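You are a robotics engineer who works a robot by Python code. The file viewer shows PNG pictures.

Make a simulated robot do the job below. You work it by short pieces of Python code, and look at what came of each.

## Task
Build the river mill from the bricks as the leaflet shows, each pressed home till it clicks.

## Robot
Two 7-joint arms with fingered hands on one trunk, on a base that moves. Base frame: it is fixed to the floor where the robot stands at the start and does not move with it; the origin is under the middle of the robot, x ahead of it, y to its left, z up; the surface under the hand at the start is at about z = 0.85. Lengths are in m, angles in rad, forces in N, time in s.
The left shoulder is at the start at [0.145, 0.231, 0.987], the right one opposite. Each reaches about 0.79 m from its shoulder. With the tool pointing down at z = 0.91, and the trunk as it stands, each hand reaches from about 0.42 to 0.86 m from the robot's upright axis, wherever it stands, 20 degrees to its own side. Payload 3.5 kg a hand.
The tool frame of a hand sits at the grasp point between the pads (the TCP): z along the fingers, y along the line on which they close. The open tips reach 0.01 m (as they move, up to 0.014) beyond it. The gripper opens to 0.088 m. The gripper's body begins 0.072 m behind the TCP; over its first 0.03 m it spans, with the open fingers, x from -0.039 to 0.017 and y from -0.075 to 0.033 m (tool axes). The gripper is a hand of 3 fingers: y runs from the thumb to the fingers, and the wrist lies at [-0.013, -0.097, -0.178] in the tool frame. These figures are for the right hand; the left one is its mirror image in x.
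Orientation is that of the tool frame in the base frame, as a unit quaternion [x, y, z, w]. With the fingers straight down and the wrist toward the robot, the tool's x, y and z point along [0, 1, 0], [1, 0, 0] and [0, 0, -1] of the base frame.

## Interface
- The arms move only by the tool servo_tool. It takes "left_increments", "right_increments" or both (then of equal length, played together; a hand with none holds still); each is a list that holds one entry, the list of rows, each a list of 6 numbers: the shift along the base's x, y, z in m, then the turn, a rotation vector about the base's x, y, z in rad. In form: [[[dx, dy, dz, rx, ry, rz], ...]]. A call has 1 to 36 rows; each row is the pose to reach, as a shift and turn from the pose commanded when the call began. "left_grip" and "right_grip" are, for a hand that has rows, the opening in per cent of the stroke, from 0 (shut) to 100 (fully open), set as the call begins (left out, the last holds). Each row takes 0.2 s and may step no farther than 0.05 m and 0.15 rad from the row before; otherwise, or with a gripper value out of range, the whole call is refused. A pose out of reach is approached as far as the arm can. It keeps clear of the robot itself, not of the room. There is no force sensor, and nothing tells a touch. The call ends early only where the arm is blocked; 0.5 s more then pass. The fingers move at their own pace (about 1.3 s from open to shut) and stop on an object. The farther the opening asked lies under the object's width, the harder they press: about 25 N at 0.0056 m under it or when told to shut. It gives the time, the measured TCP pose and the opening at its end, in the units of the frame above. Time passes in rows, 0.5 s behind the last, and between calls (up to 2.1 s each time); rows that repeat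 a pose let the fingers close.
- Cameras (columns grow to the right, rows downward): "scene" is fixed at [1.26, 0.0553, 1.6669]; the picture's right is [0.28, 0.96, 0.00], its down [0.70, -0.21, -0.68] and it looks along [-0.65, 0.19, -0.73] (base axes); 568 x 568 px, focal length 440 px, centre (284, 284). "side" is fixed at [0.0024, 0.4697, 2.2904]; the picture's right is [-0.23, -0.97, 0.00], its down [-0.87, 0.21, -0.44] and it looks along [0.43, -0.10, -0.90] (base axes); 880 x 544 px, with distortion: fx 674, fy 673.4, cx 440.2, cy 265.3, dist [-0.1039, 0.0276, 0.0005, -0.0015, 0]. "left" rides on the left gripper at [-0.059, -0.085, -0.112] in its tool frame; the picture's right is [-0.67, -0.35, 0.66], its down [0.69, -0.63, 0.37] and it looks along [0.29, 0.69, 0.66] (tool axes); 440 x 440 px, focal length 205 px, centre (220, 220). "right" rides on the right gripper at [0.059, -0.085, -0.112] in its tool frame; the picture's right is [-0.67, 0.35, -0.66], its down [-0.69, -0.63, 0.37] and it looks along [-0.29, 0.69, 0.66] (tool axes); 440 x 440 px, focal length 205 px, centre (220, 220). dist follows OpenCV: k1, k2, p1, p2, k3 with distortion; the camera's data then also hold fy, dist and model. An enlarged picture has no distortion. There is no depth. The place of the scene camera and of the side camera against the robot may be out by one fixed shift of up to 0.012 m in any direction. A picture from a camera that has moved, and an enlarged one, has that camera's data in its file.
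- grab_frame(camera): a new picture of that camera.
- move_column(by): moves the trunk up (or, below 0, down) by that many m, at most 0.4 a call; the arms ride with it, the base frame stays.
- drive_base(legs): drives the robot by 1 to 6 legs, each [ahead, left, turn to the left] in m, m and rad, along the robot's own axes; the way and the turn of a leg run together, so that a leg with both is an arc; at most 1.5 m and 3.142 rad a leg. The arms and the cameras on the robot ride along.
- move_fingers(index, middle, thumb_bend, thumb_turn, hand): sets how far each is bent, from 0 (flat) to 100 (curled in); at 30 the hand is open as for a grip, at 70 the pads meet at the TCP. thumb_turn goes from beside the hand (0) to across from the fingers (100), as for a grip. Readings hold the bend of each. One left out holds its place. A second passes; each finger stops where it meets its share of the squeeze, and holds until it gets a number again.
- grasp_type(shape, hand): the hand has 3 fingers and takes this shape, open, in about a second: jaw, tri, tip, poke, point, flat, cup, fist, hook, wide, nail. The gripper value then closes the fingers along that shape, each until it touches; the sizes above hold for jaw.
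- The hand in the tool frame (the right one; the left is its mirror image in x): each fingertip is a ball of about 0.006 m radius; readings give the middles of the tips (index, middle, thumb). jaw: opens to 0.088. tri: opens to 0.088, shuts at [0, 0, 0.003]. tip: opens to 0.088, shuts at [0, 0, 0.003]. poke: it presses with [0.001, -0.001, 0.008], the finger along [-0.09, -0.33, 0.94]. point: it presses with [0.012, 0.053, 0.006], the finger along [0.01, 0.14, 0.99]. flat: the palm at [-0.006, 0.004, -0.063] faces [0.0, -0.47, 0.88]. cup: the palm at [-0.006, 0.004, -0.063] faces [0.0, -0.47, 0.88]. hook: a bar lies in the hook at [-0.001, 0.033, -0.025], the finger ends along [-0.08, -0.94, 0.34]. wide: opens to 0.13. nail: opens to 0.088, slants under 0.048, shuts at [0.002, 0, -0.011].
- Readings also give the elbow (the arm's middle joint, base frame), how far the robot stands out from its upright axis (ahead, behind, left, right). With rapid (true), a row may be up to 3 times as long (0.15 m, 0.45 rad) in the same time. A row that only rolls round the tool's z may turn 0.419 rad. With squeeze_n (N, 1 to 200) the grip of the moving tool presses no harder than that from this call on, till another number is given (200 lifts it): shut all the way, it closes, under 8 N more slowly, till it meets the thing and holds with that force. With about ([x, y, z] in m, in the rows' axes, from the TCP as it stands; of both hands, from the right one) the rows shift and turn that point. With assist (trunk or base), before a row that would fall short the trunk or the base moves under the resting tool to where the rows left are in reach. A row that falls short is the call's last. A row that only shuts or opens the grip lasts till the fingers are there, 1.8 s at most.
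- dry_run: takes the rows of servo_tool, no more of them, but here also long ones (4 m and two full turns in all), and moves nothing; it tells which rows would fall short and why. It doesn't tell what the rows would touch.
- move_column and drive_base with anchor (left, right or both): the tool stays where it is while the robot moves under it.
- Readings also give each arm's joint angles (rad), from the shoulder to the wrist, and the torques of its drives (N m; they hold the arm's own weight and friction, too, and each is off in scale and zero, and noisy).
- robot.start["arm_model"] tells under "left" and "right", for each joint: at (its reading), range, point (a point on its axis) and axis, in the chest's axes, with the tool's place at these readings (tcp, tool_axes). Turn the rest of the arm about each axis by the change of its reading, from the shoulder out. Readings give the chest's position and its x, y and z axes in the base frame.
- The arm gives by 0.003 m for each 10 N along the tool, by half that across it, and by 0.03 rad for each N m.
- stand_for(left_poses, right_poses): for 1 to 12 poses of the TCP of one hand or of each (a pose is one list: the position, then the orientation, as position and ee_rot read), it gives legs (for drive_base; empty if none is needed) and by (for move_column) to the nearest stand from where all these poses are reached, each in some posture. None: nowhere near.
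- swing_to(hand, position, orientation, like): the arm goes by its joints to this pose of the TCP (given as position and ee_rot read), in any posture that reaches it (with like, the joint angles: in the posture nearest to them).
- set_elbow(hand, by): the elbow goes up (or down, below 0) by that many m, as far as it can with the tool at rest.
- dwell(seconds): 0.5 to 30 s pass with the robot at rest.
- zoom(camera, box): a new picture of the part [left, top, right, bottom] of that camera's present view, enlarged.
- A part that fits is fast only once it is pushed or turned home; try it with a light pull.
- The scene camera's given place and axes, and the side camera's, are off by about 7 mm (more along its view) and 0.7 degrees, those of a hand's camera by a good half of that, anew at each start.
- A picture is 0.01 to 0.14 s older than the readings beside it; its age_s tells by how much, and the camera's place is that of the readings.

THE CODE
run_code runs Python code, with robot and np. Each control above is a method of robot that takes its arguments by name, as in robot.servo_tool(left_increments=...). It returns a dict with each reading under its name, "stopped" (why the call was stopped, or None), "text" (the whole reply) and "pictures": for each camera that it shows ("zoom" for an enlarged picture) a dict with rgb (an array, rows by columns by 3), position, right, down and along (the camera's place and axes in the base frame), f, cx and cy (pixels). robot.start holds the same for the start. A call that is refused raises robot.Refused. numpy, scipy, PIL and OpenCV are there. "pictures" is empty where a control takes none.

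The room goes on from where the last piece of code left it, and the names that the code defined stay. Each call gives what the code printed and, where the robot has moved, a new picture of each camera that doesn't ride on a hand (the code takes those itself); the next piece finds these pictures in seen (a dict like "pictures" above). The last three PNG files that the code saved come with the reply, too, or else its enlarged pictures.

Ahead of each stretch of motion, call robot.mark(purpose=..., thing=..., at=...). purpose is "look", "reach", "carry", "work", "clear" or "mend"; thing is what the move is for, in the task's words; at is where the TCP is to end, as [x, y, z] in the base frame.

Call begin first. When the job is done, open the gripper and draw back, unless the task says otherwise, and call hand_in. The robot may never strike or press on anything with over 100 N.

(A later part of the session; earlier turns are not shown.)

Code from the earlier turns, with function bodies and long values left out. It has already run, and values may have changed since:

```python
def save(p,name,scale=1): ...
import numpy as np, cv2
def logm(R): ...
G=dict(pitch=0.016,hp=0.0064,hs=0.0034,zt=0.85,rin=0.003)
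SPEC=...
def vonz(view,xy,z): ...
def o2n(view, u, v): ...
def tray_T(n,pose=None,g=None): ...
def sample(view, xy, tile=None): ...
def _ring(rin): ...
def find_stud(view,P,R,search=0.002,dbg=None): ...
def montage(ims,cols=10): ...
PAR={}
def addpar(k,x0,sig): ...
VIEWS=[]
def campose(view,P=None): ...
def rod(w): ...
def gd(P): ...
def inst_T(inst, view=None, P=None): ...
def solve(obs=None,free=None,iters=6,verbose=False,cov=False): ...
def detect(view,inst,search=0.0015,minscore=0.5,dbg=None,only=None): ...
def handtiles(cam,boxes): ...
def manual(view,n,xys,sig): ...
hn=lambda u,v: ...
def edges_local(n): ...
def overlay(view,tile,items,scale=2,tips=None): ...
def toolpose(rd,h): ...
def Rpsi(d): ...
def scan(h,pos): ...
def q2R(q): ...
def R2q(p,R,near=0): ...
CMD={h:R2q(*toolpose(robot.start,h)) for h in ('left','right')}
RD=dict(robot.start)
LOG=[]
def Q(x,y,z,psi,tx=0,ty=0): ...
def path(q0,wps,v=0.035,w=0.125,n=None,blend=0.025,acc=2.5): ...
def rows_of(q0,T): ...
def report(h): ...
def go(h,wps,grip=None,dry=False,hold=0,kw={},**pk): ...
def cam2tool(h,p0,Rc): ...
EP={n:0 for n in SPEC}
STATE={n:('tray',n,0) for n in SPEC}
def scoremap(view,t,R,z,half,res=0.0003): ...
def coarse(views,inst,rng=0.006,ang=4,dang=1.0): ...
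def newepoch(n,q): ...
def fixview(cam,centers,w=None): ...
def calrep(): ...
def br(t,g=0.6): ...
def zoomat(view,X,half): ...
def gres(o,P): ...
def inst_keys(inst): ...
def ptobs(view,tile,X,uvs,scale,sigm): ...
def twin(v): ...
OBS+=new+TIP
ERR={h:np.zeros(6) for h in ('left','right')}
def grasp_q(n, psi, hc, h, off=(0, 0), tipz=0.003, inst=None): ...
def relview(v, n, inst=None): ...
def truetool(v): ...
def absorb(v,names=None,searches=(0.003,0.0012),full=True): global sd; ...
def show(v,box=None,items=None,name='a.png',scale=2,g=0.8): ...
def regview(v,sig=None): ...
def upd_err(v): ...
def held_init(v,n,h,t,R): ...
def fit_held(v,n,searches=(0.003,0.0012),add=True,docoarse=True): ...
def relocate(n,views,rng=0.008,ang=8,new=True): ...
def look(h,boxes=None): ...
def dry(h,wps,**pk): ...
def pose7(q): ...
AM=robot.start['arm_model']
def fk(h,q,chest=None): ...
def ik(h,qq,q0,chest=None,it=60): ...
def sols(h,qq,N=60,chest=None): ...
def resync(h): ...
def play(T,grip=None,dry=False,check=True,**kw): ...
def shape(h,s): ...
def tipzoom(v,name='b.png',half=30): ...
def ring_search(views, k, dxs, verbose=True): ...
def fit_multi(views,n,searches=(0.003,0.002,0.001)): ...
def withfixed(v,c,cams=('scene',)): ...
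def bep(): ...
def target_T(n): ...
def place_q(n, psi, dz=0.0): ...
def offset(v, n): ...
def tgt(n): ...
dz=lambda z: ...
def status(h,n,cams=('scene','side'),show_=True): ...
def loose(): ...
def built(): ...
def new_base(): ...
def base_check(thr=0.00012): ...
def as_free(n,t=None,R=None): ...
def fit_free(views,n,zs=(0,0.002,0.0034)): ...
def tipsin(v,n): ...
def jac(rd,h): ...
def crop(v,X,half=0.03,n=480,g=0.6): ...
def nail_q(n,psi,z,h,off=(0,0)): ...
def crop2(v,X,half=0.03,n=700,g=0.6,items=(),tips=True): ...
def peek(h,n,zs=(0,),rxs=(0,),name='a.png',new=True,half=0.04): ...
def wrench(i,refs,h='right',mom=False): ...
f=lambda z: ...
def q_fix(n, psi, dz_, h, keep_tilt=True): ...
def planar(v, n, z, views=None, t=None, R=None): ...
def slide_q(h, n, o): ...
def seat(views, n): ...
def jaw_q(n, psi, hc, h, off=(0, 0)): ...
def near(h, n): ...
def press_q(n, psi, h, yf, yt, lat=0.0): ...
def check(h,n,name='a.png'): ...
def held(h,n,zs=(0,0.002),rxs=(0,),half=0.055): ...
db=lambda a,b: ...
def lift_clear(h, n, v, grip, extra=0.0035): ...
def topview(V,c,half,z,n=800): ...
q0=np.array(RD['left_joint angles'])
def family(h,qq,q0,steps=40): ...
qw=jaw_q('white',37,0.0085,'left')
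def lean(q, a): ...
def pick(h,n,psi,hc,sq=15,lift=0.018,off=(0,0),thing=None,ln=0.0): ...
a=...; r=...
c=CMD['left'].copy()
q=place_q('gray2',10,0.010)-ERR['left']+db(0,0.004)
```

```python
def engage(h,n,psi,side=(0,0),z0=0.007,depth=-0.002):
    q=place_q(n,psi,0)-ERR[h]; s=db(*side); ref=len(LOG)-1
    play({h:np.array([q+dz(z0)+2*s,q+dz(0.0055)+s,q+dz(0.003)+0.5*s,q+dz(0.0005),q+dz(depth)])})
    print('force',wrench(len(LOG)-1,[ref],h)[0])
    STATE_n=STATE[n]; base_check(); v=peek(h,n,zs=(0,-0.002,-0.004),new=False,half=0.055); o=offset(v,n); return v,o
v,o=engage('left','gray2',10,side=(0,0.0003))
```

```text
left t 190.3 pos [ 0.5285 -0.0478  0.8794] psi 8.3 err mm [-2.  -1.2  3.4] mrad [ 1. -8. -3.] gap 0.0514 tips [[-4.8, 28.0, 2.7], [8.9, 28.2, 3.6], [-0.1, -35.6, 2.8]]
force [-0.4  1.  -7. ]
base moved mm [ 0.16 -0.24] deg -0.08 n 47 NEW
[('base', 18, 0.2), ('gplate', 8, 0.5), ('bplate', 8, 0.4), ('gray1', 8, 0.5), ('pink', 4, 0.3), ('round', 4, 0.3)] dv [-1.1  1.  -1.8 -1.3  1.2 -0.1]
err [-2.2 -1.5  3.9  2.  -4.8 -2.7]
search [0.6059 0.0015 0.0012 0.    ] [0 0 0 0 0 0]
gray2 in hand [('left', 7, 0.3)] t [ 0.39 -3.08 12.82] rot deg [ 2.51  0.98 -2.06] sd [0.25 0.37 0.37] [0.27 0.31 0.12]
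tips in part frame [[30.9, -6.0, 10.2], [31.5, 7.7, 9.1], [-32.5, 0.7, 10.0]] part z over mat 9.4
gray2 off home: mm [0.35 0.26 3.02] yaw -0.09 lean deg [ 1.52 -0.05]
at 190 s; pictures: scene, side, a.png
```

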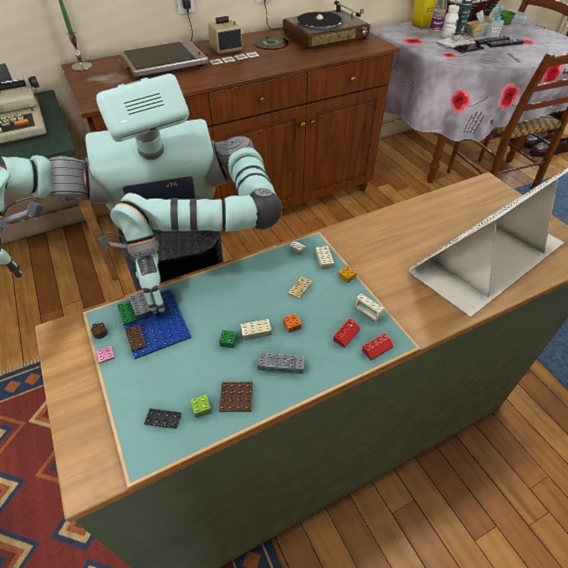

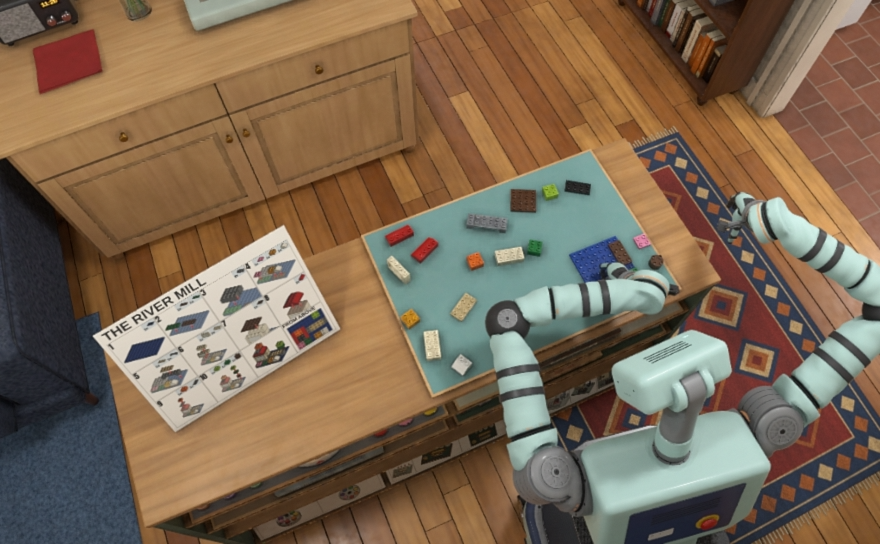

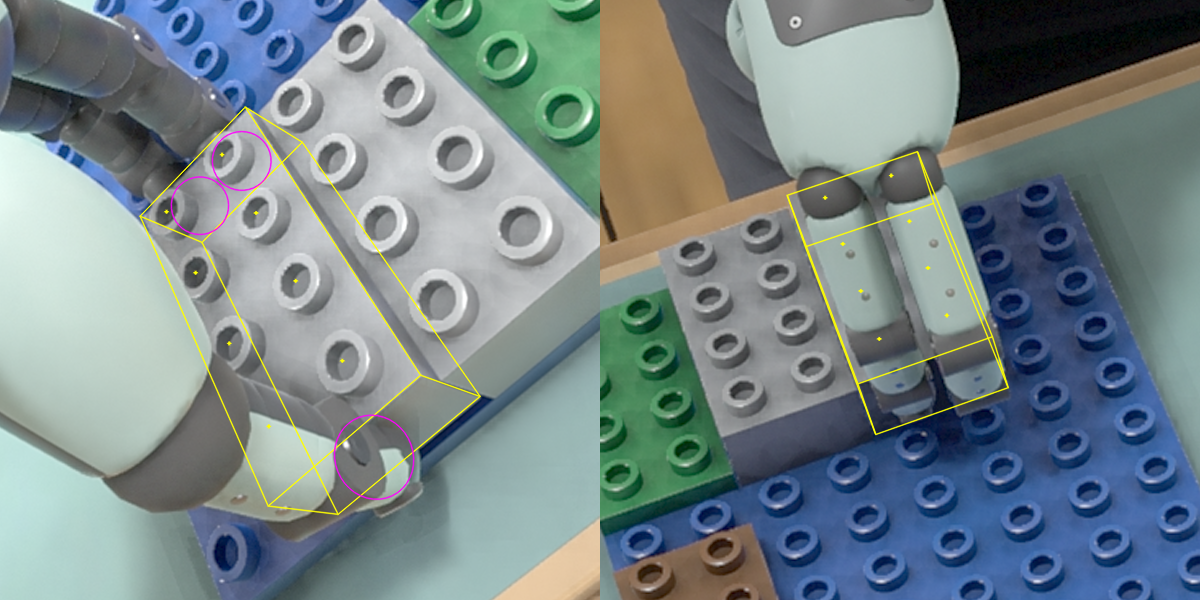

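```python
def press(h,n,psi,yf,yt,depth=0.012,thing=None,hold=3,lat=0.0,sq=15):
    ref=len(LOG)-1; STATE[n]=('free',n,EP[n]) if ('free',n,EP[n]) in PAR else as_free(n); base_check()
    v=look(h); absorb(v,[m for m in STATE if STATE[m][0] not in('hand','free')],full=False); print('err',(upd_err(v)*1e3).round(1)); seat(withfixed(v,target_T(n)[0]+[0,0,SPEC[n][2]*G['hp']]),n)
    q,g=press_q(n,psi,h,yf,yt,lat); q=q-ERR[h]; c=CMD[h].copy(); m=q.copy(); m[2]=c[2]
    robot.mark(purpose='work',thing=thing or n,at=[float(x) for x in (q+dz(-depth))[:3]])
    play({h:np.array([c+(m-c)*(i+1)/hold for i in range(hold)]+[q+dz(0.003),q+dz(-0.002),q+dz(-0.002-0.55*(depth-0.002)),q+dz(-depth)])},{h:g},squeeze_n=sq)
    print('force',wrench(len(LOG)-1,[ref],h)[0]); return check(h,n)
robot.mark(purpose='work',thing='grey 2x4 brick',at=[float(x) for x in press_q('gray2',10,'left',0.024,-0.024)[0][:3]])
ERR['left'][2]=0.001
lift_clear('left','gray2',v,77,extra=0.002)
v=press('left','gray2',10,0.024,-0.024,thing='grey 2x4 brick')
```

```text
left t 191.6 pos [ 0.5295 -0.0469  0.9036] psi 8.3 err mm [-1.  -0.3  0.9] mrad [ 2. -1. -3.] gap 0.0694 tips [[-5.2, 41.1, 2.2], [9.4, 39.9, 2.6], [-0.1, -42.5, 2.7]]
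base moved mm [-0.61  0.43] deg -0.14 n 48 NEW
[('base', 22, 0.2), ('gplate', 8, 0.6), ('bplate', 8, 0.7), ('gray1', 8, 0.4), ('pink', 4, 0.3), ('round', 4, 0.6)] dv [-1.4  0.2 -0.3 -2.8  2.4 -1.3]
err [-1.9 -0.5  0.4  2.3 -0.8 -3.2]
gray2 seat: z 3.28 +- 0.10 lean [-0.49  1.49] res [0.2 0.2 0.2 0.4 0.2 0.3 0.2]
left t 193.4 pos [ 0.5235 -0.0513  0.8974] psi 10.0 err mm [-2.7 -1.7 13. ] mrad [ -7. -22.  -4.] gap 0.0367 tips [[-5.2, 22.5, 2.9], [9.6, 23.6, 3.0], [0.8, -23.8, 2.2]]
force [ -9.6   5.7 -34.9]
[('base', 21, 0.4), ('gplate', 8, 0.3), ('bplate', 8, 0.7), ('gray1', 8, 0.4), ('pink', 4, 0.4), ('round', 4, 0.5)] dv [-0.8  0.6 -0.3 -0.9  2.7  0.2]
err [ -2.3  -1.   12.4  -7.1 -20.5  -4.7]
gray2 seat: z 1.72 +- 0.16 lean [-0.6   2.84] res [0.1 0.3 0.1]
tips over home [[22.0, -7.7, 30.2], [23.1, 7.1, 29.9], [-24.3, -1.6, 30.0]]
at 193 s; pictures: scene, side, a.png
```

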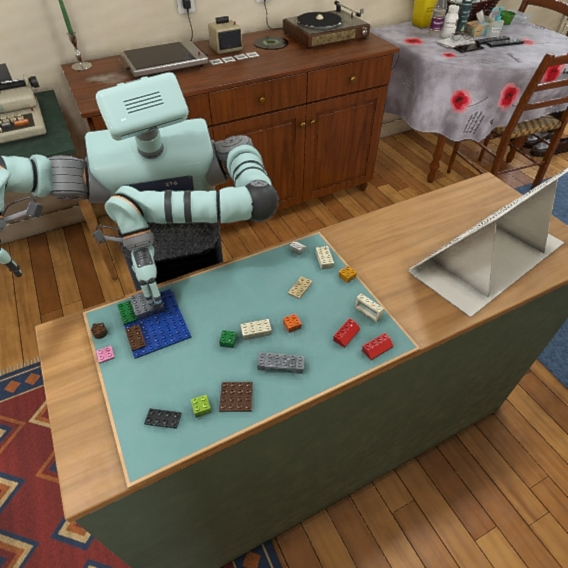

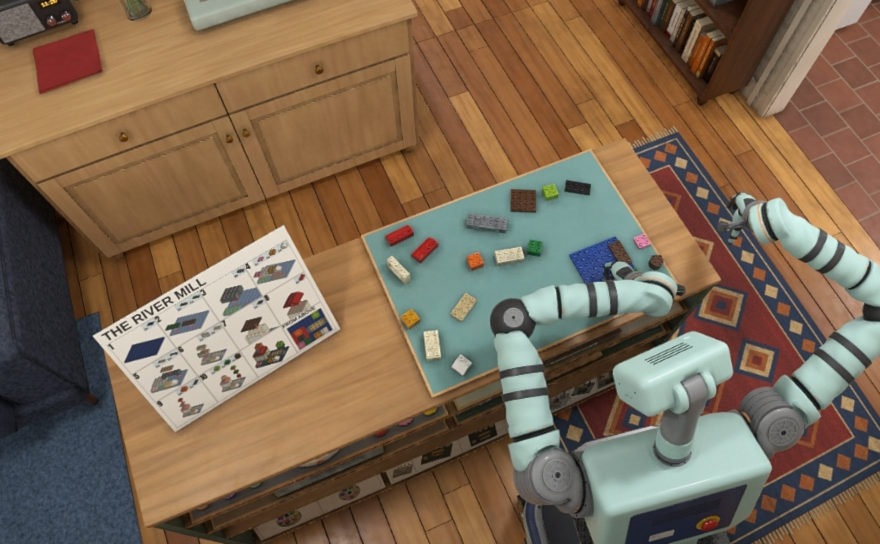

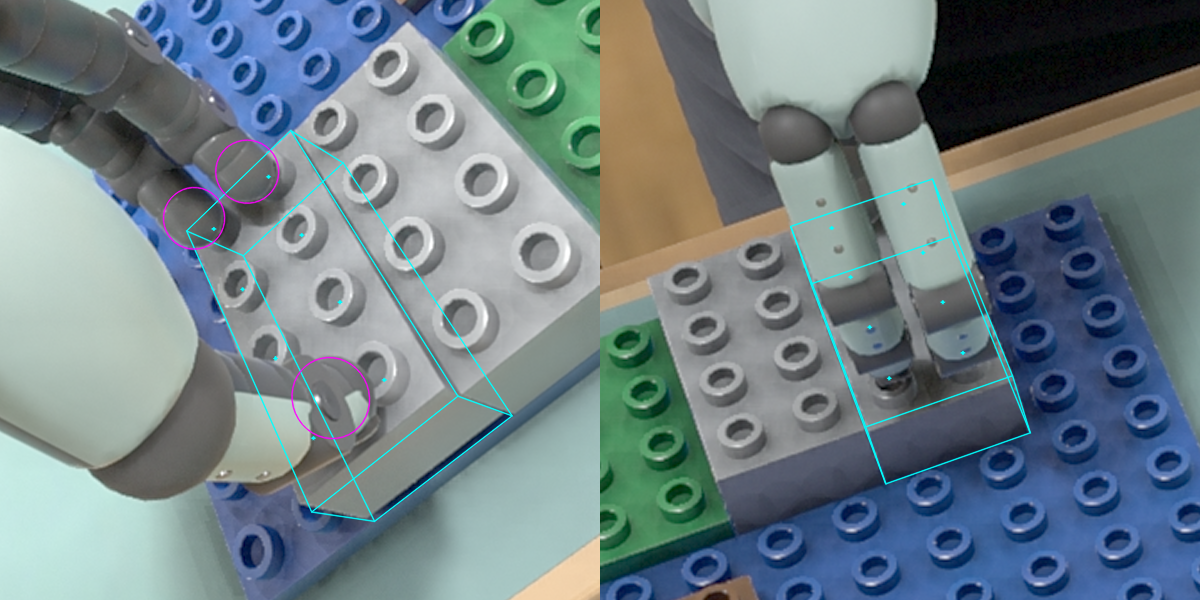

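```python
k=as_free('gray2'); fit_free([v],'gray2',zs=(0.001,0.002)); c=CMD['left'].copy(); ref=len(LOG)-2
play({'left':np.array([c+db(-0.0012,0),c+db(-0.0025,0)])})
print('force',wrench(len(LOG)-1,[ref],'left')[0]); v=check('left','gray2')
```

```text
gray2 score 0.29 [('left', 3, 0.0)] sd z 1.08
gray2 off home: mm [0.08 0.14 1.55] yaw 0.02 lean deg [ 3.02 -0.07]
left t 194.3 pos [ 0.523  -0.0505  0.8972] psi 10.0 err mm [-0.8 -0.4 12.8] mrad [ -5. -26.  -4.] gap 0.0363 tips [[-5.4, 24.1, 2.8], [9.6, 25.3, 3.1], [0.8, -23.8, 2.2]]
force [-10.3   9.2 -34.2]
[('base', 19, 0.3), ('gplate', 8, 0.3), ('bplate', 7, 0.7), ('gray1', 8, 0.3), ('pink', 4, 0.3), ('round', 4, 0.3)] dv [-0.6  1.1 -0.9 -1.7  1.3  0.5]
err [ -0.8  -0.7  12.6  -6.7 -25.4  -4.7]
gray2 seat: z 1.66 +- 0.16 lean [-0.65  2.82] res [0.2 0.3 0.4]
tips over home [[22.7, -7.8, 30.7], [23.9, 7.2, 30.2], [-25.2, -1.6, 30.1]]
at 194 s; pictures: scene, side, a.png
```

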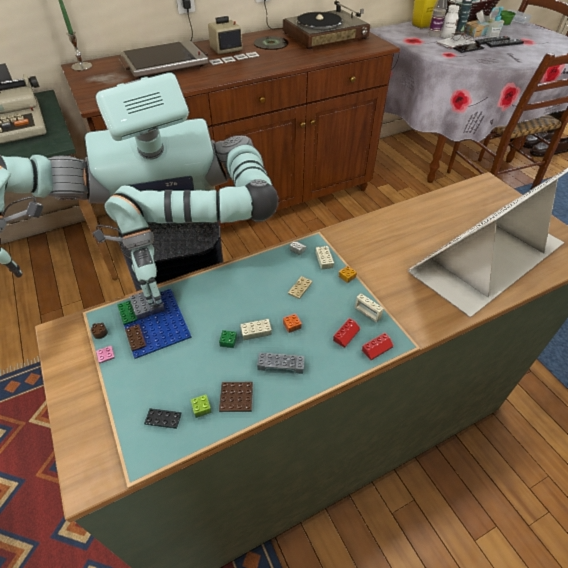

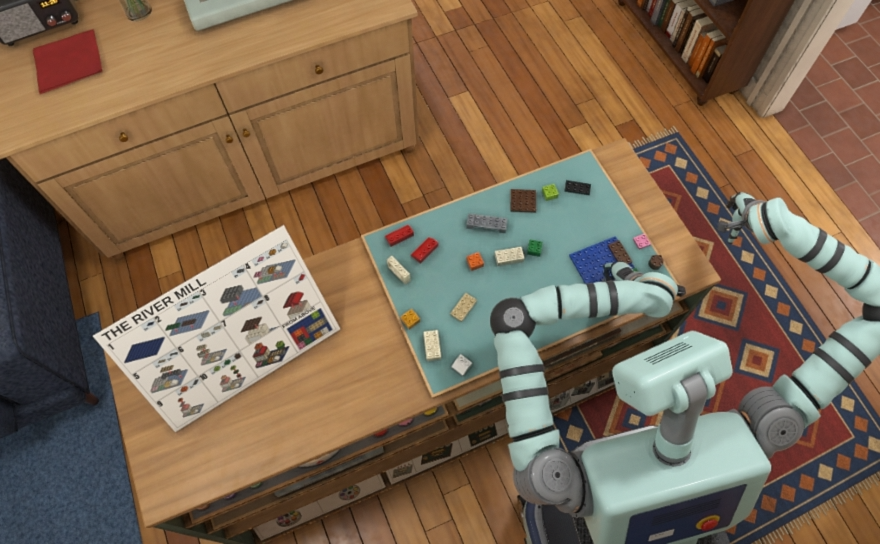

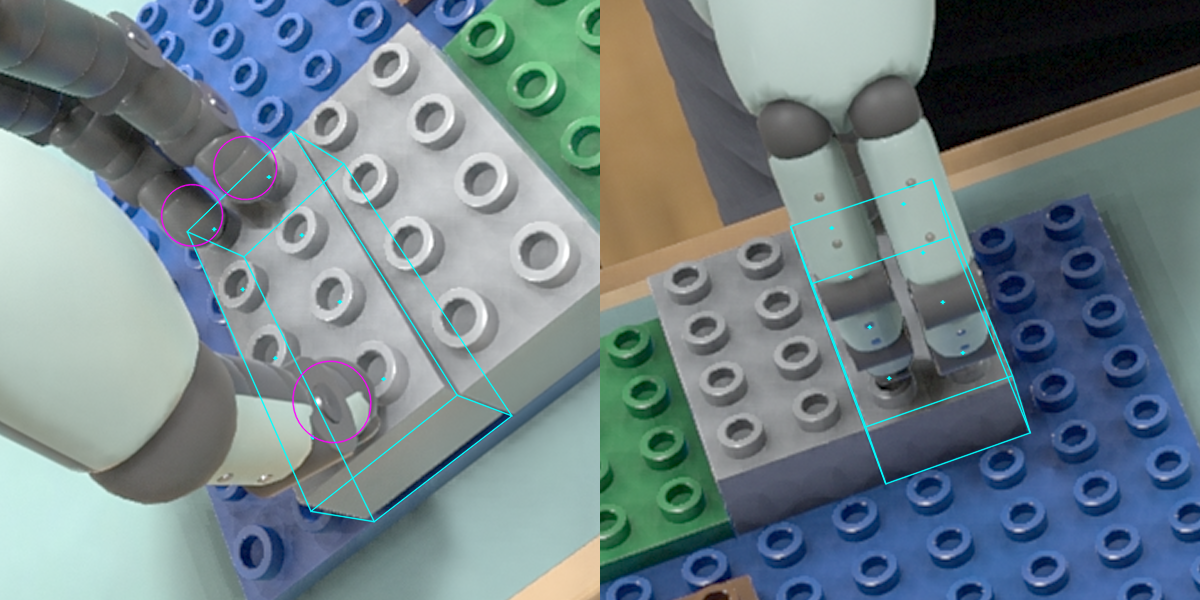

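```python
c=CMD['left'].copy()
play({'left':np.array([c+dz(0.006),c+dz(0.011),c+dz(0.015)+db(0.001,0),c+dz(0.02)+db(0.002,0)])})
base_check(); v=look('left'); absorb(v,[m for m in STATE if STATE[m][0] not in('hand','free')],full=False); print('err',(upd_err(v)*1e3).round(1))
t,R=target_T('gray2'); k=as_free('gray2'); vv=withfixed(v,t+[0,0,0.02],('scene','side')); fit_free(vv,'gray2',zs=(0,0.001,0.002)); seat(vv,'gray2')
e=t+R@[-0.032,0,0.006]
save(np.hstack([crop2(v,e,0.025,700,items=[k],g=0.5),crop2(vv[2],t+[0,0,0.01],0.06,700,items=[k])]),'a.png')
```

```text
left t 195.7 pos [ 0.5238 -0.0515  0.9057] psi 9.9 err mm [-2.  -1.8  1.3] mrad [-4.  2. -5.] gap 0.0345 tips [[-5.3, 22.8, 3.1], [8.9, 23.7, 2.9], [-1.5, -23.9, 3.0]]
base moved mm [-0.11  0.  ] deg 0.00 n 48 same
[('base', 22, 0.3), ('gplate', 8, 0.4), ('bplate', 8, 0.5), ('gray1', 8, 0.3), ('pink', 4, 0.2), ('round', 4, 0.4)] dv [-0.8  0.7 -0.9 -1.8  1.2 -1.2]
err [-2.8 -1.5  0.9 -3.6  1.8 -3.8]
gray2 score 0.47 [('left', 5, 0.8), ('scene', 2, 0.8)] sd z 0.09
gray2 off home: mm [-0.17  0.09  1.8 ] yaw 0.15 lean deg [ 3.09 -0.31]
gray2 seat: z 1.65 +- 0.07 lean [-0.44  2.58] res [0.1 0.4 0.8 0.1 0.9]
at 196 s; pictures: scene, side, a.png
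```

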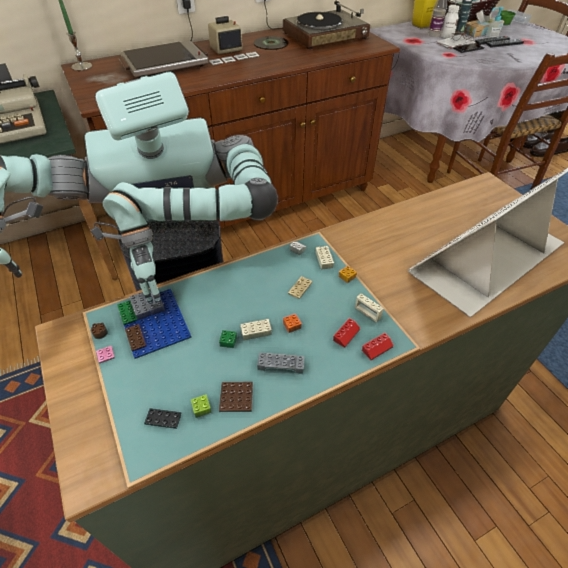

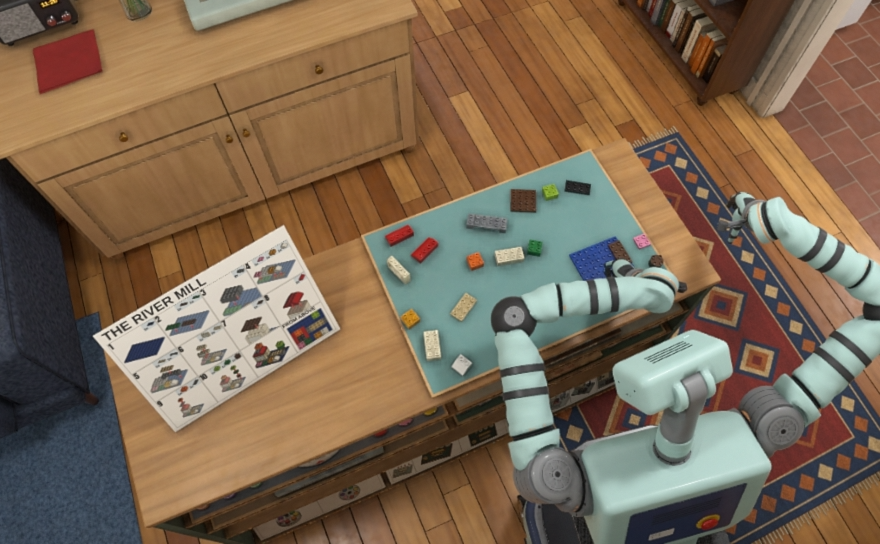

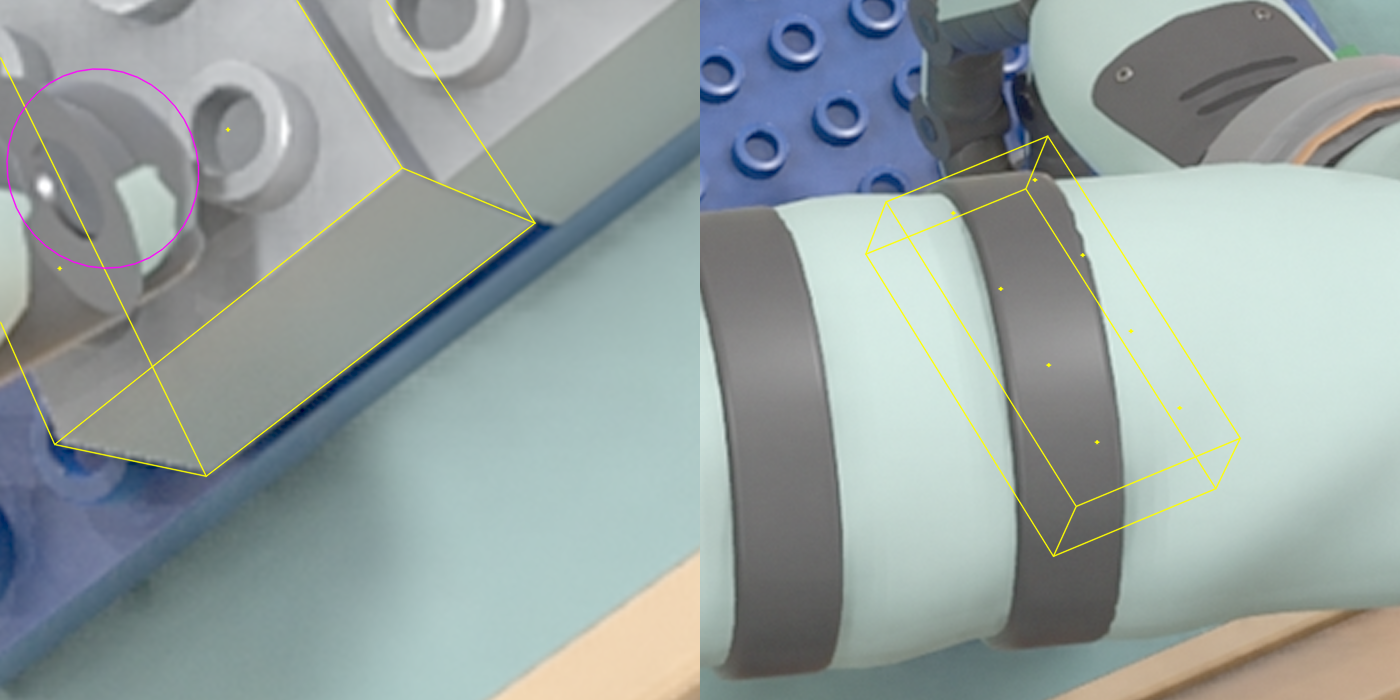

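```python
t,R=target_T('gray2'); yaw=np.degrees(np.arctan2(R[1,0],R[0,0]))
q=Q(*(t+R@[-0.016+0.028,0,0.0287]),yaw)-ERR['left']; c=CMD['left'].copy(); m=q.copy(); m[2]=c[2]; ref=len(LOG)-1
robot.mark(purpose='mend',thing='grey 2x4 brick',at=[float(x) for x in q[:3]])
play({'left':np.array([(c+m)/2,m,q+dz(0.004),q,q+db(-0.0015,0),q+db(-0.003,0)])},{'left':49})
print('force',wrench(len(LOG)-1,[ref],'left')[0]); base_check(); v=check('left','gray2')
```

```text
left t 197.3 pos [ 0.5338 -0.0479  0.8941] psi 10.1 err mm [-1.9 -2.8  2.2] mrad [-4.  7. -3.] gap 0.0413 tips [[-4.8, 27.5, 3.2], [8.6, 27.3, 3.2], [0.2, -25.7, 1.8]]
force [-3.9  2.7 -9.3]
base moved mm [-0.12  0.01] deg -0.00 n 47 NEW
[('base', 21, 0.3), ('gplate', 8, 0.6), ('bplate', 8, 0.8), ('gray1', 8, 0.3), ('pink', 4, 0.2), ('round', 4, 0.7)] dv [-1.7  1.2  0.2 -2.3 -0.5  0.5]
err [-1.6 -1.5  3.2 -5.9  6.7 -3.6]
gray2 seat: z 1.46 +- 0.10 lean [-0.74  2.71] res [0.5 0.3 0.6 0.9 0.6]
tips over home [[37.8, -5.1, 27.7], [37.6, 8.3, 27.7], [-15.4, -0.1, 29.4]]
at 197 s; pictures: scene, side, a.png
```

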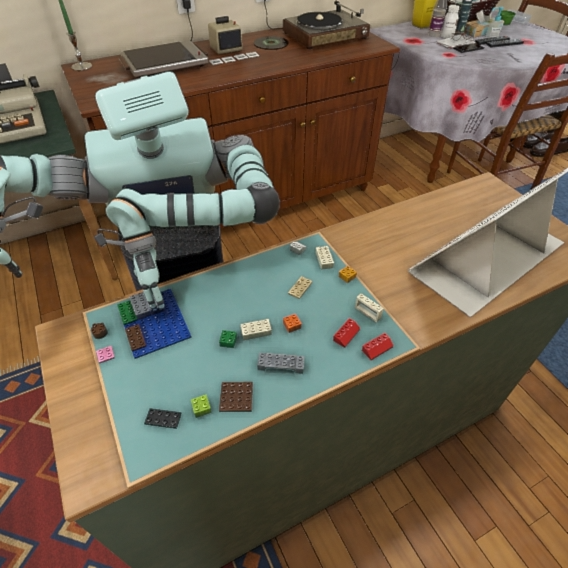

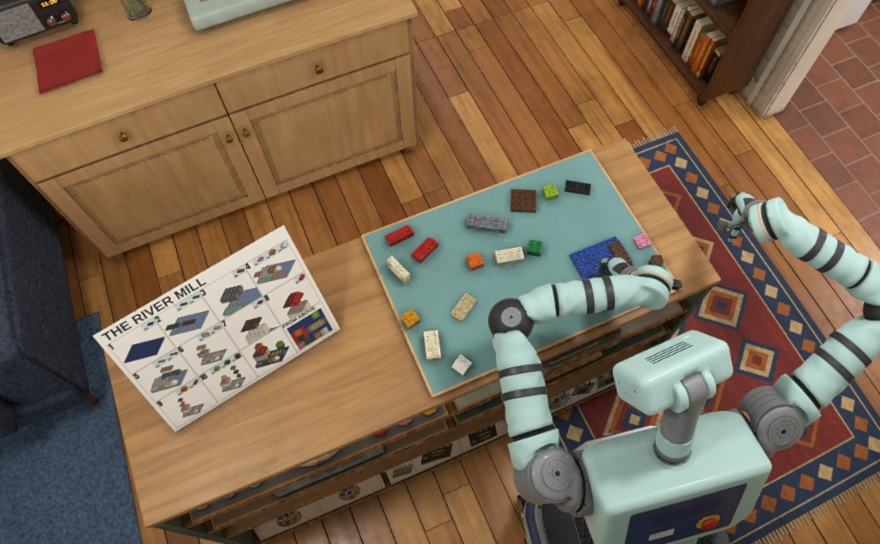

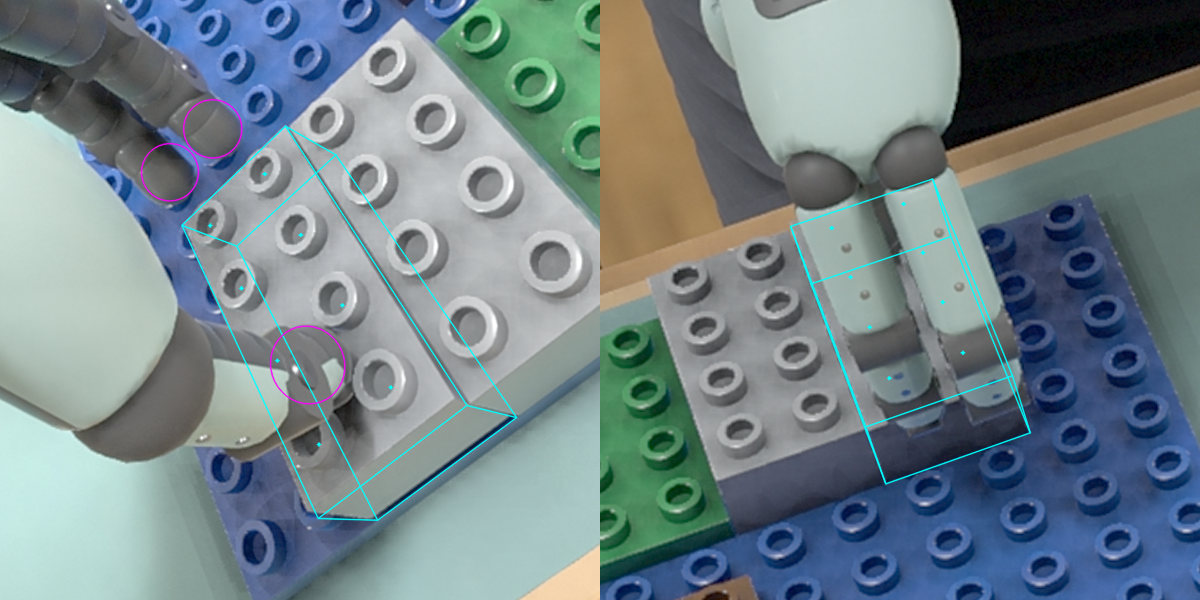

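```python
c=CMD['left'].copy()
play({'left':np.array([c+dz(-0.003),c+dz(-0.006),c+dz(-0.008)])})
print('force',wrench(len(LOG)-1,[ref],'left')[0]); v=check('left','gray2')
```

```text
left t 198.5 pos [ 0.5345 -0.0458  0.8931] psi 10.3 err mm [-1.2 -0.7  9.2] mrad [-4.  7.  1.] gap 0.0429 tips [[-4.8, 27.5, 3.2], [8.6, 27.3, 3.2], [0.3, -26.5, 2.5]]
force [ -8.1   4.5 -23.8]
[('base', 20, 0.4), ('gplate', 8, 0.6), ('bplate', 8, 0.5), ('gray1', 8, 0.4), ('pink', 4, 0.4), ('round', 4, 0.4)] dv [-1.6  1.  -1.6 -2.   1.6 -0.1]
err [-1.8 -1.3  8.7 -6.4  9.2  0.3]
gray2 seat: z 0.58 +- 0.10 lean [ 0.13 -0.88] res [0.4 0.5 0.2 1.1 0.4 0.5]
tips over home [[37.6, -4.7, 25.1], [37.3, 8.7, 25.0], [-16.4, 0.1, 26.2]]
at 198 s; pictures: scene, side, a.png
```

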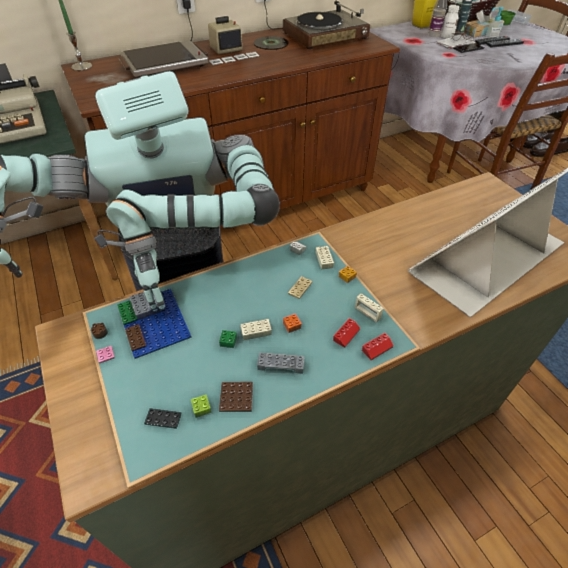

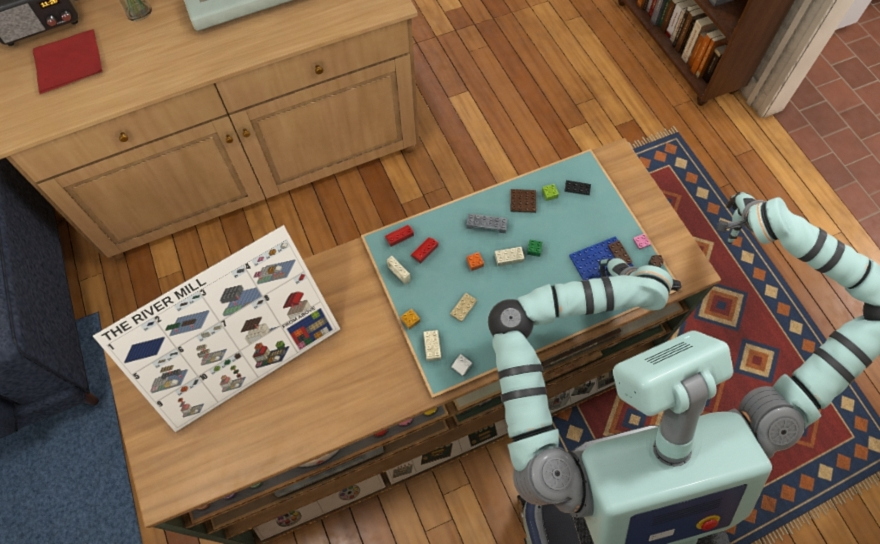

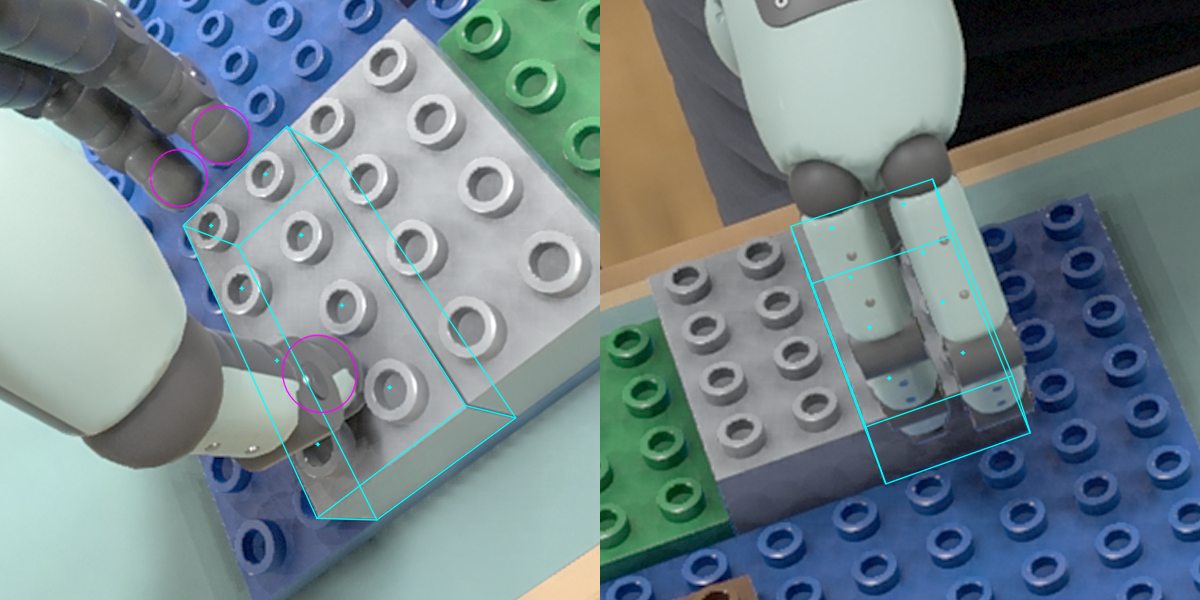

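```python
c=CMD['left'].copy(); ERR['left']=np.array([-0.0025,-0.0015,0.0009,-0.003,0.002,-0.003])
q,g=press_q('gray2',10,'left',0.024,-0.008); q=q-ERR['left']; print((q-c).round(4))
robot.mark(purpose='work',thing='grey 2x4 brick',at=[float(x) for x in (q+dz(-0.01))[:3]])
m=c.copy(); m[2]=q[2]+0.005
play({'left':np.array([c+dz(0.008),m])})
play({'left':np.array([(m+q+dz(0.005))/2,q+dz(0.005),q+dz(0.004),q+dz(-0.001),q+dz(-0.006),q+dz(-0.010)])},{'left':g})
print('force',wrench(len(LOG)-1,[ref],'left')[0]); v=check('left','gray2')
```

```text
[-0.001  -0.0021  0.0119 -0.0006 -0.0002 -0.0008]
left t 199.3 pos [ 0.5322 -0.0457  0.9012] psi 10.1 err mm [-3.5 -0.6  0.3] mrad [ 4. -2. -1.] gap 0.0479 tips [[-4.8, 27.5, 3.2], [8.6, 27.3, 3.2], [2.0, -33.8, 4.0]]
left t 201.0 pos [ 0.5329 -0.05    0.8923] psi 10.1 err mm [-1.7 -2.7  6.4] mrad [  2. -10.  -1.] gap 0.0186 tips [[-5.4, 15.9, 3.0], [9.4, 15.6, 3.0], [-0.3, -14.0, 1.4]]
force [ -5.8   7.2 -17.7]
[('base', 12, 7.8), ('pink', 2, 14.3), ('round', 4, 7.9)] dv [  0.5  -1.3  -2.8  15.2  -7.9 -13.1]
err [  2.8  -2.7   6.9  18.8 -20.6 -13.7]
Traceback (most recent call last):
  File "code133", line 8, in <module>
    print('force',wrench(len(LOG)-1,[ref],'left')[0]); v=check('left','gray2')
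                                                         ~~~~~^^^^^^^^^^^^^^^^
  File "code114", line 15, in check
    t,R=target_T(n); c=t+[0,0,SPEC[n][2]*G['hp']]; vv=withfixed(v,c,('scene',)); seat(vv,n); tp,tR=truetool(v); print('tips over home',(((tp+v['tips']@tR.T)-t)@R*1e3).round(1).tolist())
                                                                                 ~~~~^^^^^^
  File "code109", line 15, in seat
    PAR[k][:]=best[1]; print(n,'seat: z %.2f +- %.2f'%((PAR[k][2]-t[2])*1e3,best[3][2]*1e3),'lean',np.degrees(PAR[k][3:5]).round(2),'res',best[2].round(1)); return PAR[k][2]-t[2]
              ~~~~^^^
TypeError: 'NoneType' object is not subscriptable
at 201 s; pictures: scene, side, 1329_zoom.png, 1330_zoom.png, 1331_zoom.png
```

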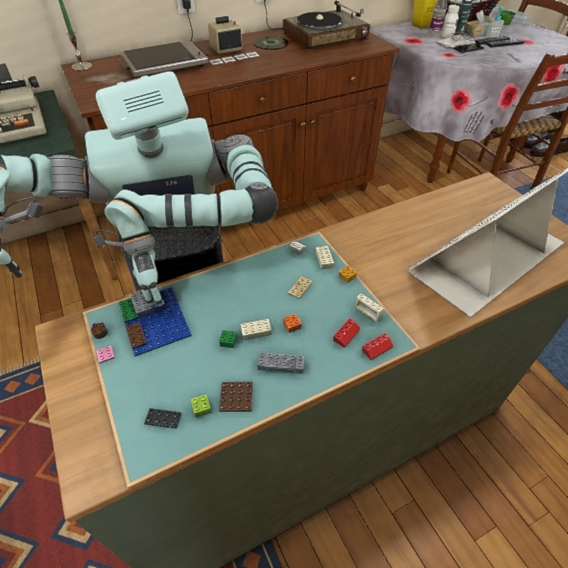

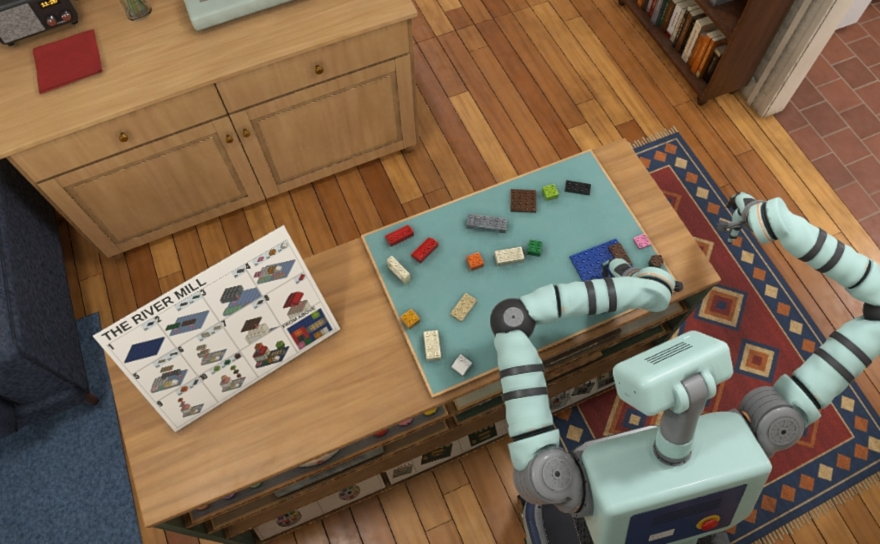

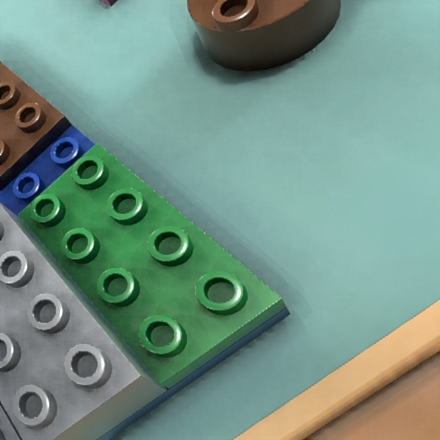

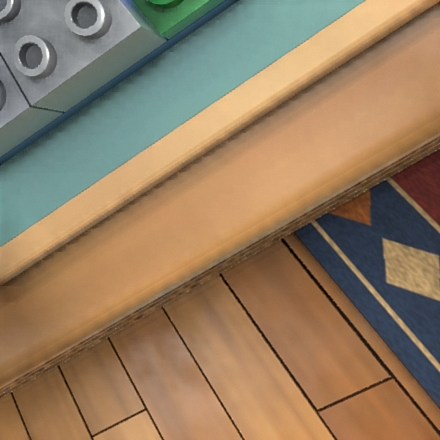

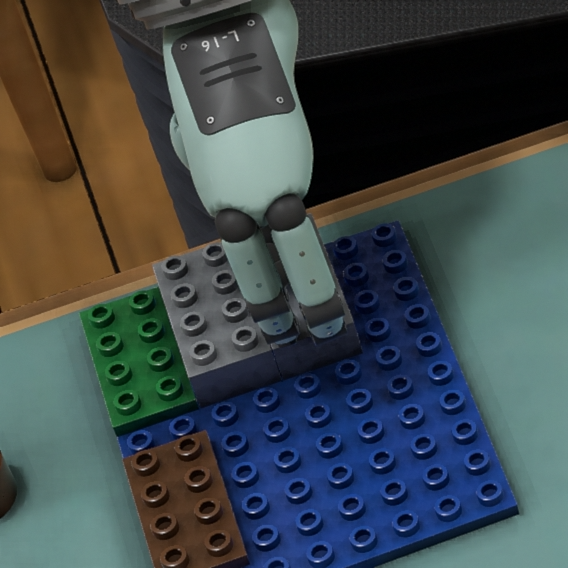

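```python
OBS[:]=[o for o in OBS if o['view']!=VIEWS[-2]['id']]
def base_find(rng_=0.011,ang=6):
    t,R=inst_T(STATE['base']); V=fixview('scene',[t+R@[a,b,0.01] for a,b in ((-0.035,0),(0.035,0))]); old=PAR[STATE['base']].copy(); k=new_base()
    # the placed parts' studs settle the row
    best=None
    for da in np.arange(-rng_,rng_+1e-6,0.0055):
        for db_ in np.arange(-rng_,rng_+1e-6,0.0055):
            PAR[k][:]=old+np.r_[(R@[da,db_,0])[:2],0]; b=coarse([V],k,0.003,ang,1.0); PAR[k]+=np.r_[(R@[b[1],b[2],0])[:2],b[3]]
            if best is None or b[0]>best[0]: best=(b[0],PAR[k].copy())
    PAR[k][:]=best[1]
    for s in (0.0015,0.0008):
        ob=[o for n in built() for o in [detect(V,STATE[n],s)] if o]; solve(ob,free=lambda kk:kk==k)
    d=PAR[k]-old; print('base moved mm',(d[:2]*1e3).round(2),'deg %.2f'%np.degrees(d[2]),[(o['inst'][1],len(o['idx']),float(np.median(np.abs(gres(o,PAR))).round(1))) for o in ob]); return V
V=base_find(); t=inst_T(STATE['base'])[0]
save(crop2(V,t,0.11,900,items=[STATE[n] for n in built()]+[tgt('gray2')]),'b.png')
v=check('left','gray2')
```

```text
base moved mm [-5.5   1.78] deg -0.76 [('base', 48, 0.2), ('gplate', 8, 0.3), ('bplate', 8, 0.2), ('gray1', 8, 0.2)]
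[('base', 22, 0.5), ('gplate', 8, 0.6), ('bplate', 8, 0.9), ('gray1', 8, 0.3), ('pink', 4, 0.4), ('round', 4, 1.2)] dv [-1.3  0.5 -0.8 -3.   1.2  0.4]
err [ -1.   -1.9   6.9   0.7 -11.3  -0.1]
gray2 seat: z 0.08 +- 0.14 lean [ 0.05 -0.  ] res [0.4 0.3 0.5 0.5]
tips over home [[30.4, -10.9, 25.9], [29.9, 3.9, 25.9], [0.4, -6.3, 27.1]]
at 201 s; pictures: b.png, a.png
```

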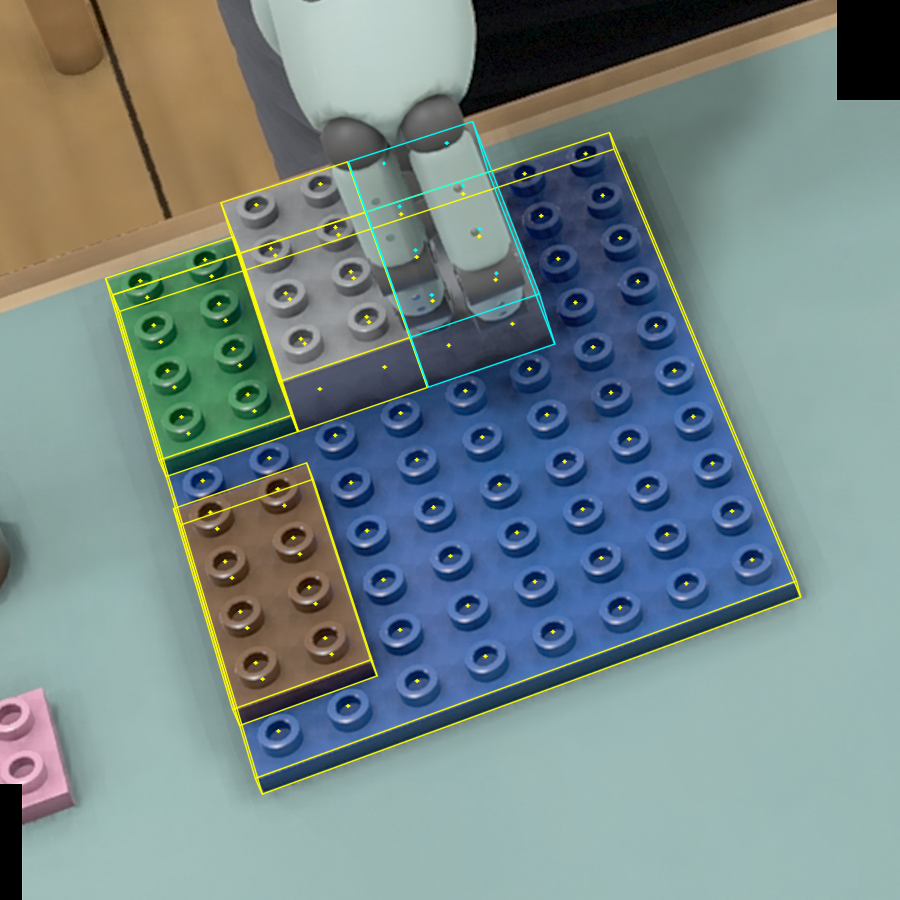

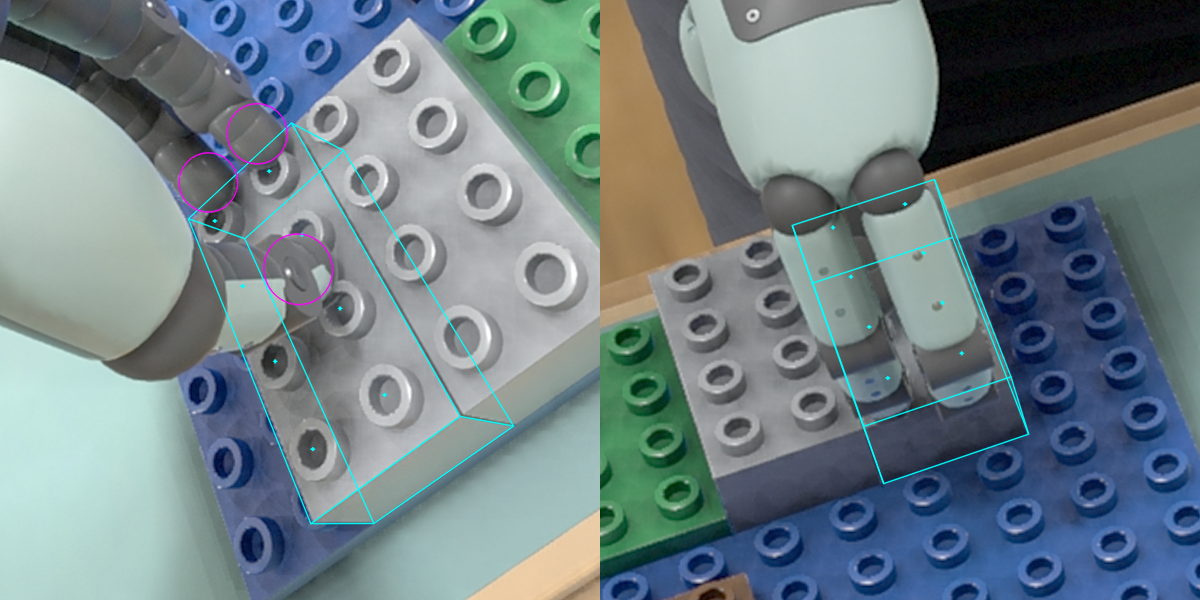

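```python
STATE['gray2']=('on','gray2',bep())
def travel(h,q,grip,up=0.022,over=0.045,via=None,**pk):
    # off the part first with the fingers as they are, then on to the pose while they open
    c=CMD[h].copy(); w=[c+dz(up),c+dz(over)+(q-c)*[0.15,0.15,0,0,0,0.15]]+(via or [])+[q+dz(0.028),q]
    T=path(c,w,blend=0.015,**pk); r=robot.dry_run(**{h+'_increments':[rows_of(c,T[np.unique(np.linspace(0,len(T)-1,min(len(T),36)).round().astype(int))])]})
    bad=[(k,x) for k,x in r.items() if 'short' in k]; assert not bad,bad
    if grip is None: return play({h:T},check=False)
    play({h:T[:2]},check=False); play({h:T[2:]},{h:grip},check=False)
ERR['left']=np.array([-0.002,-0.0015,0.001,0,-0.002,0])
q=jaw_q('amber',-65,0.0115,'left')-ERR['left']
robot.mark(purpose='reach',thing='amber 2x2 brick',at=[float(x) for x in q[:3]])
travel('left',q+dz(0.016),48,over=0.035,via=[Q(0.56,0.25,0.94,-45)])
V=base_check(); seat([V],'gray2'); seat([V],'gray1')
v=near('left','amber')
```

```text
left t 201.9 pos [ 0.5331 -0.0381  0.9095] psi 8.4 err mm [-2.2 -0.8 -0.1] mrad [ 2. -5. -3.] gap 0.0186 tips [[-3.9, 15.6, 3.3], [9.3, 15.8, 4.1], [-0.1, -17.8, 2.9]]
!!! stopped in row 10 (left hand): the arm was blocked; the commanded pose is now the measured one t: 204.2
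left_position: [0.5543, 0.2454, 0.9405]
left_ee_rot: [0.918, 0.395, 0.002, 0.005]
left_finger_gap: 0.0402
left_shape: jaw
left_bend: [51.0, 50.0, 51.0, 100.0]
left_fingertips: [[-0.0047, 0.0271, 0.0042], [0.009, 0.0271, 0.0044], [-0.0001, -0.0281, 0.0029]]
left_joint angles: [1.257, 1.117, -0.096, 1.922, 2.19, -2.112, 0.848]
left_joint torques: [10.16, 5.81, 5.76, 0.59, -0.13, 0.14, 0.16]
left_elbow: [0.3429, 0.4549, 0.9211]
right_position: [0.5611, -0.3007, 1.0304]
right_ee_rot: [0.844, 0.536, 0.003, 0.002]
right_finger_gap: 0.0751
right_shape: jaw
right_bend: [36.0, 36.0, 36.0, 98.0]
right_fingertips: [[0.0059, 0.0431, 0.0031], [-0.0086, 0.0428, 0.0037], [0.0003, -0.0449, 0.0024]]
right_joint angles: [2.672, 1.606, -1.796, 1.908, -2.208, 1.852, -2.512]
right_joint torques: [8.03, -4.72, 5.49, -3.01, -0.38, -0.11, 0.16]
right_elbow: [0.255, -0.4716, 1.1347]
left joints allow a turn about the tool's z of: [0.873, -1.745]
trunk travel left (down, up): [-0.075, 0.38]
robot x, y, heading: [0.0014, 0.0013, -0.001]
stands out: [0.616, 0.244, 0.546, 0.532]
chest position: [0.0864, 0.0129, 0.98]
chest axes: [[0.9277, -0.0049, -0.3733], [-0.0001, 0.9999, -0.0134], [0.3733, 0.0124, 0.9276]]
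stopped in row 10 (left hand): the arm was blocked; the commanded pose is now the measured one
Traceback (most recent call last):
  File "code135", line 13, in <module>
    travel('left',q+dz(0.016),48,over=0.035,via=[Q(0.56,0.25,0.94,-45)])
    ~~~~~~^^^^^^^^^^^^^^^^^^^^^^^^^^^^^^^^^^^^^^^^^^^^^^^^^^^^^^^^^^^^^^
  File "code135", line 9, in travel
    play({h:T[:2]},check=False); play({h:T[2:]},{h:grip},check=False)
                                 ~~~~^^^^^^^^^^^^^^^^^^^^^^^^^^^^^^^^
  File "code43", line 14, in play
    return _play(T,grip,dry,**kw)
  File "code15", line 45, in play
    if r['stopped'] or 'short' in r['text'] or 'block' in r['text']: print('!!!',r['stopped'],r['text']); raise RuntimeError('stopped')
                                                                                                          ^^^^^^^^^^^^^^^^^^^^^^^^^^^^^
RuntimeError: stopped
at 204 s; pictures: scene, side
```

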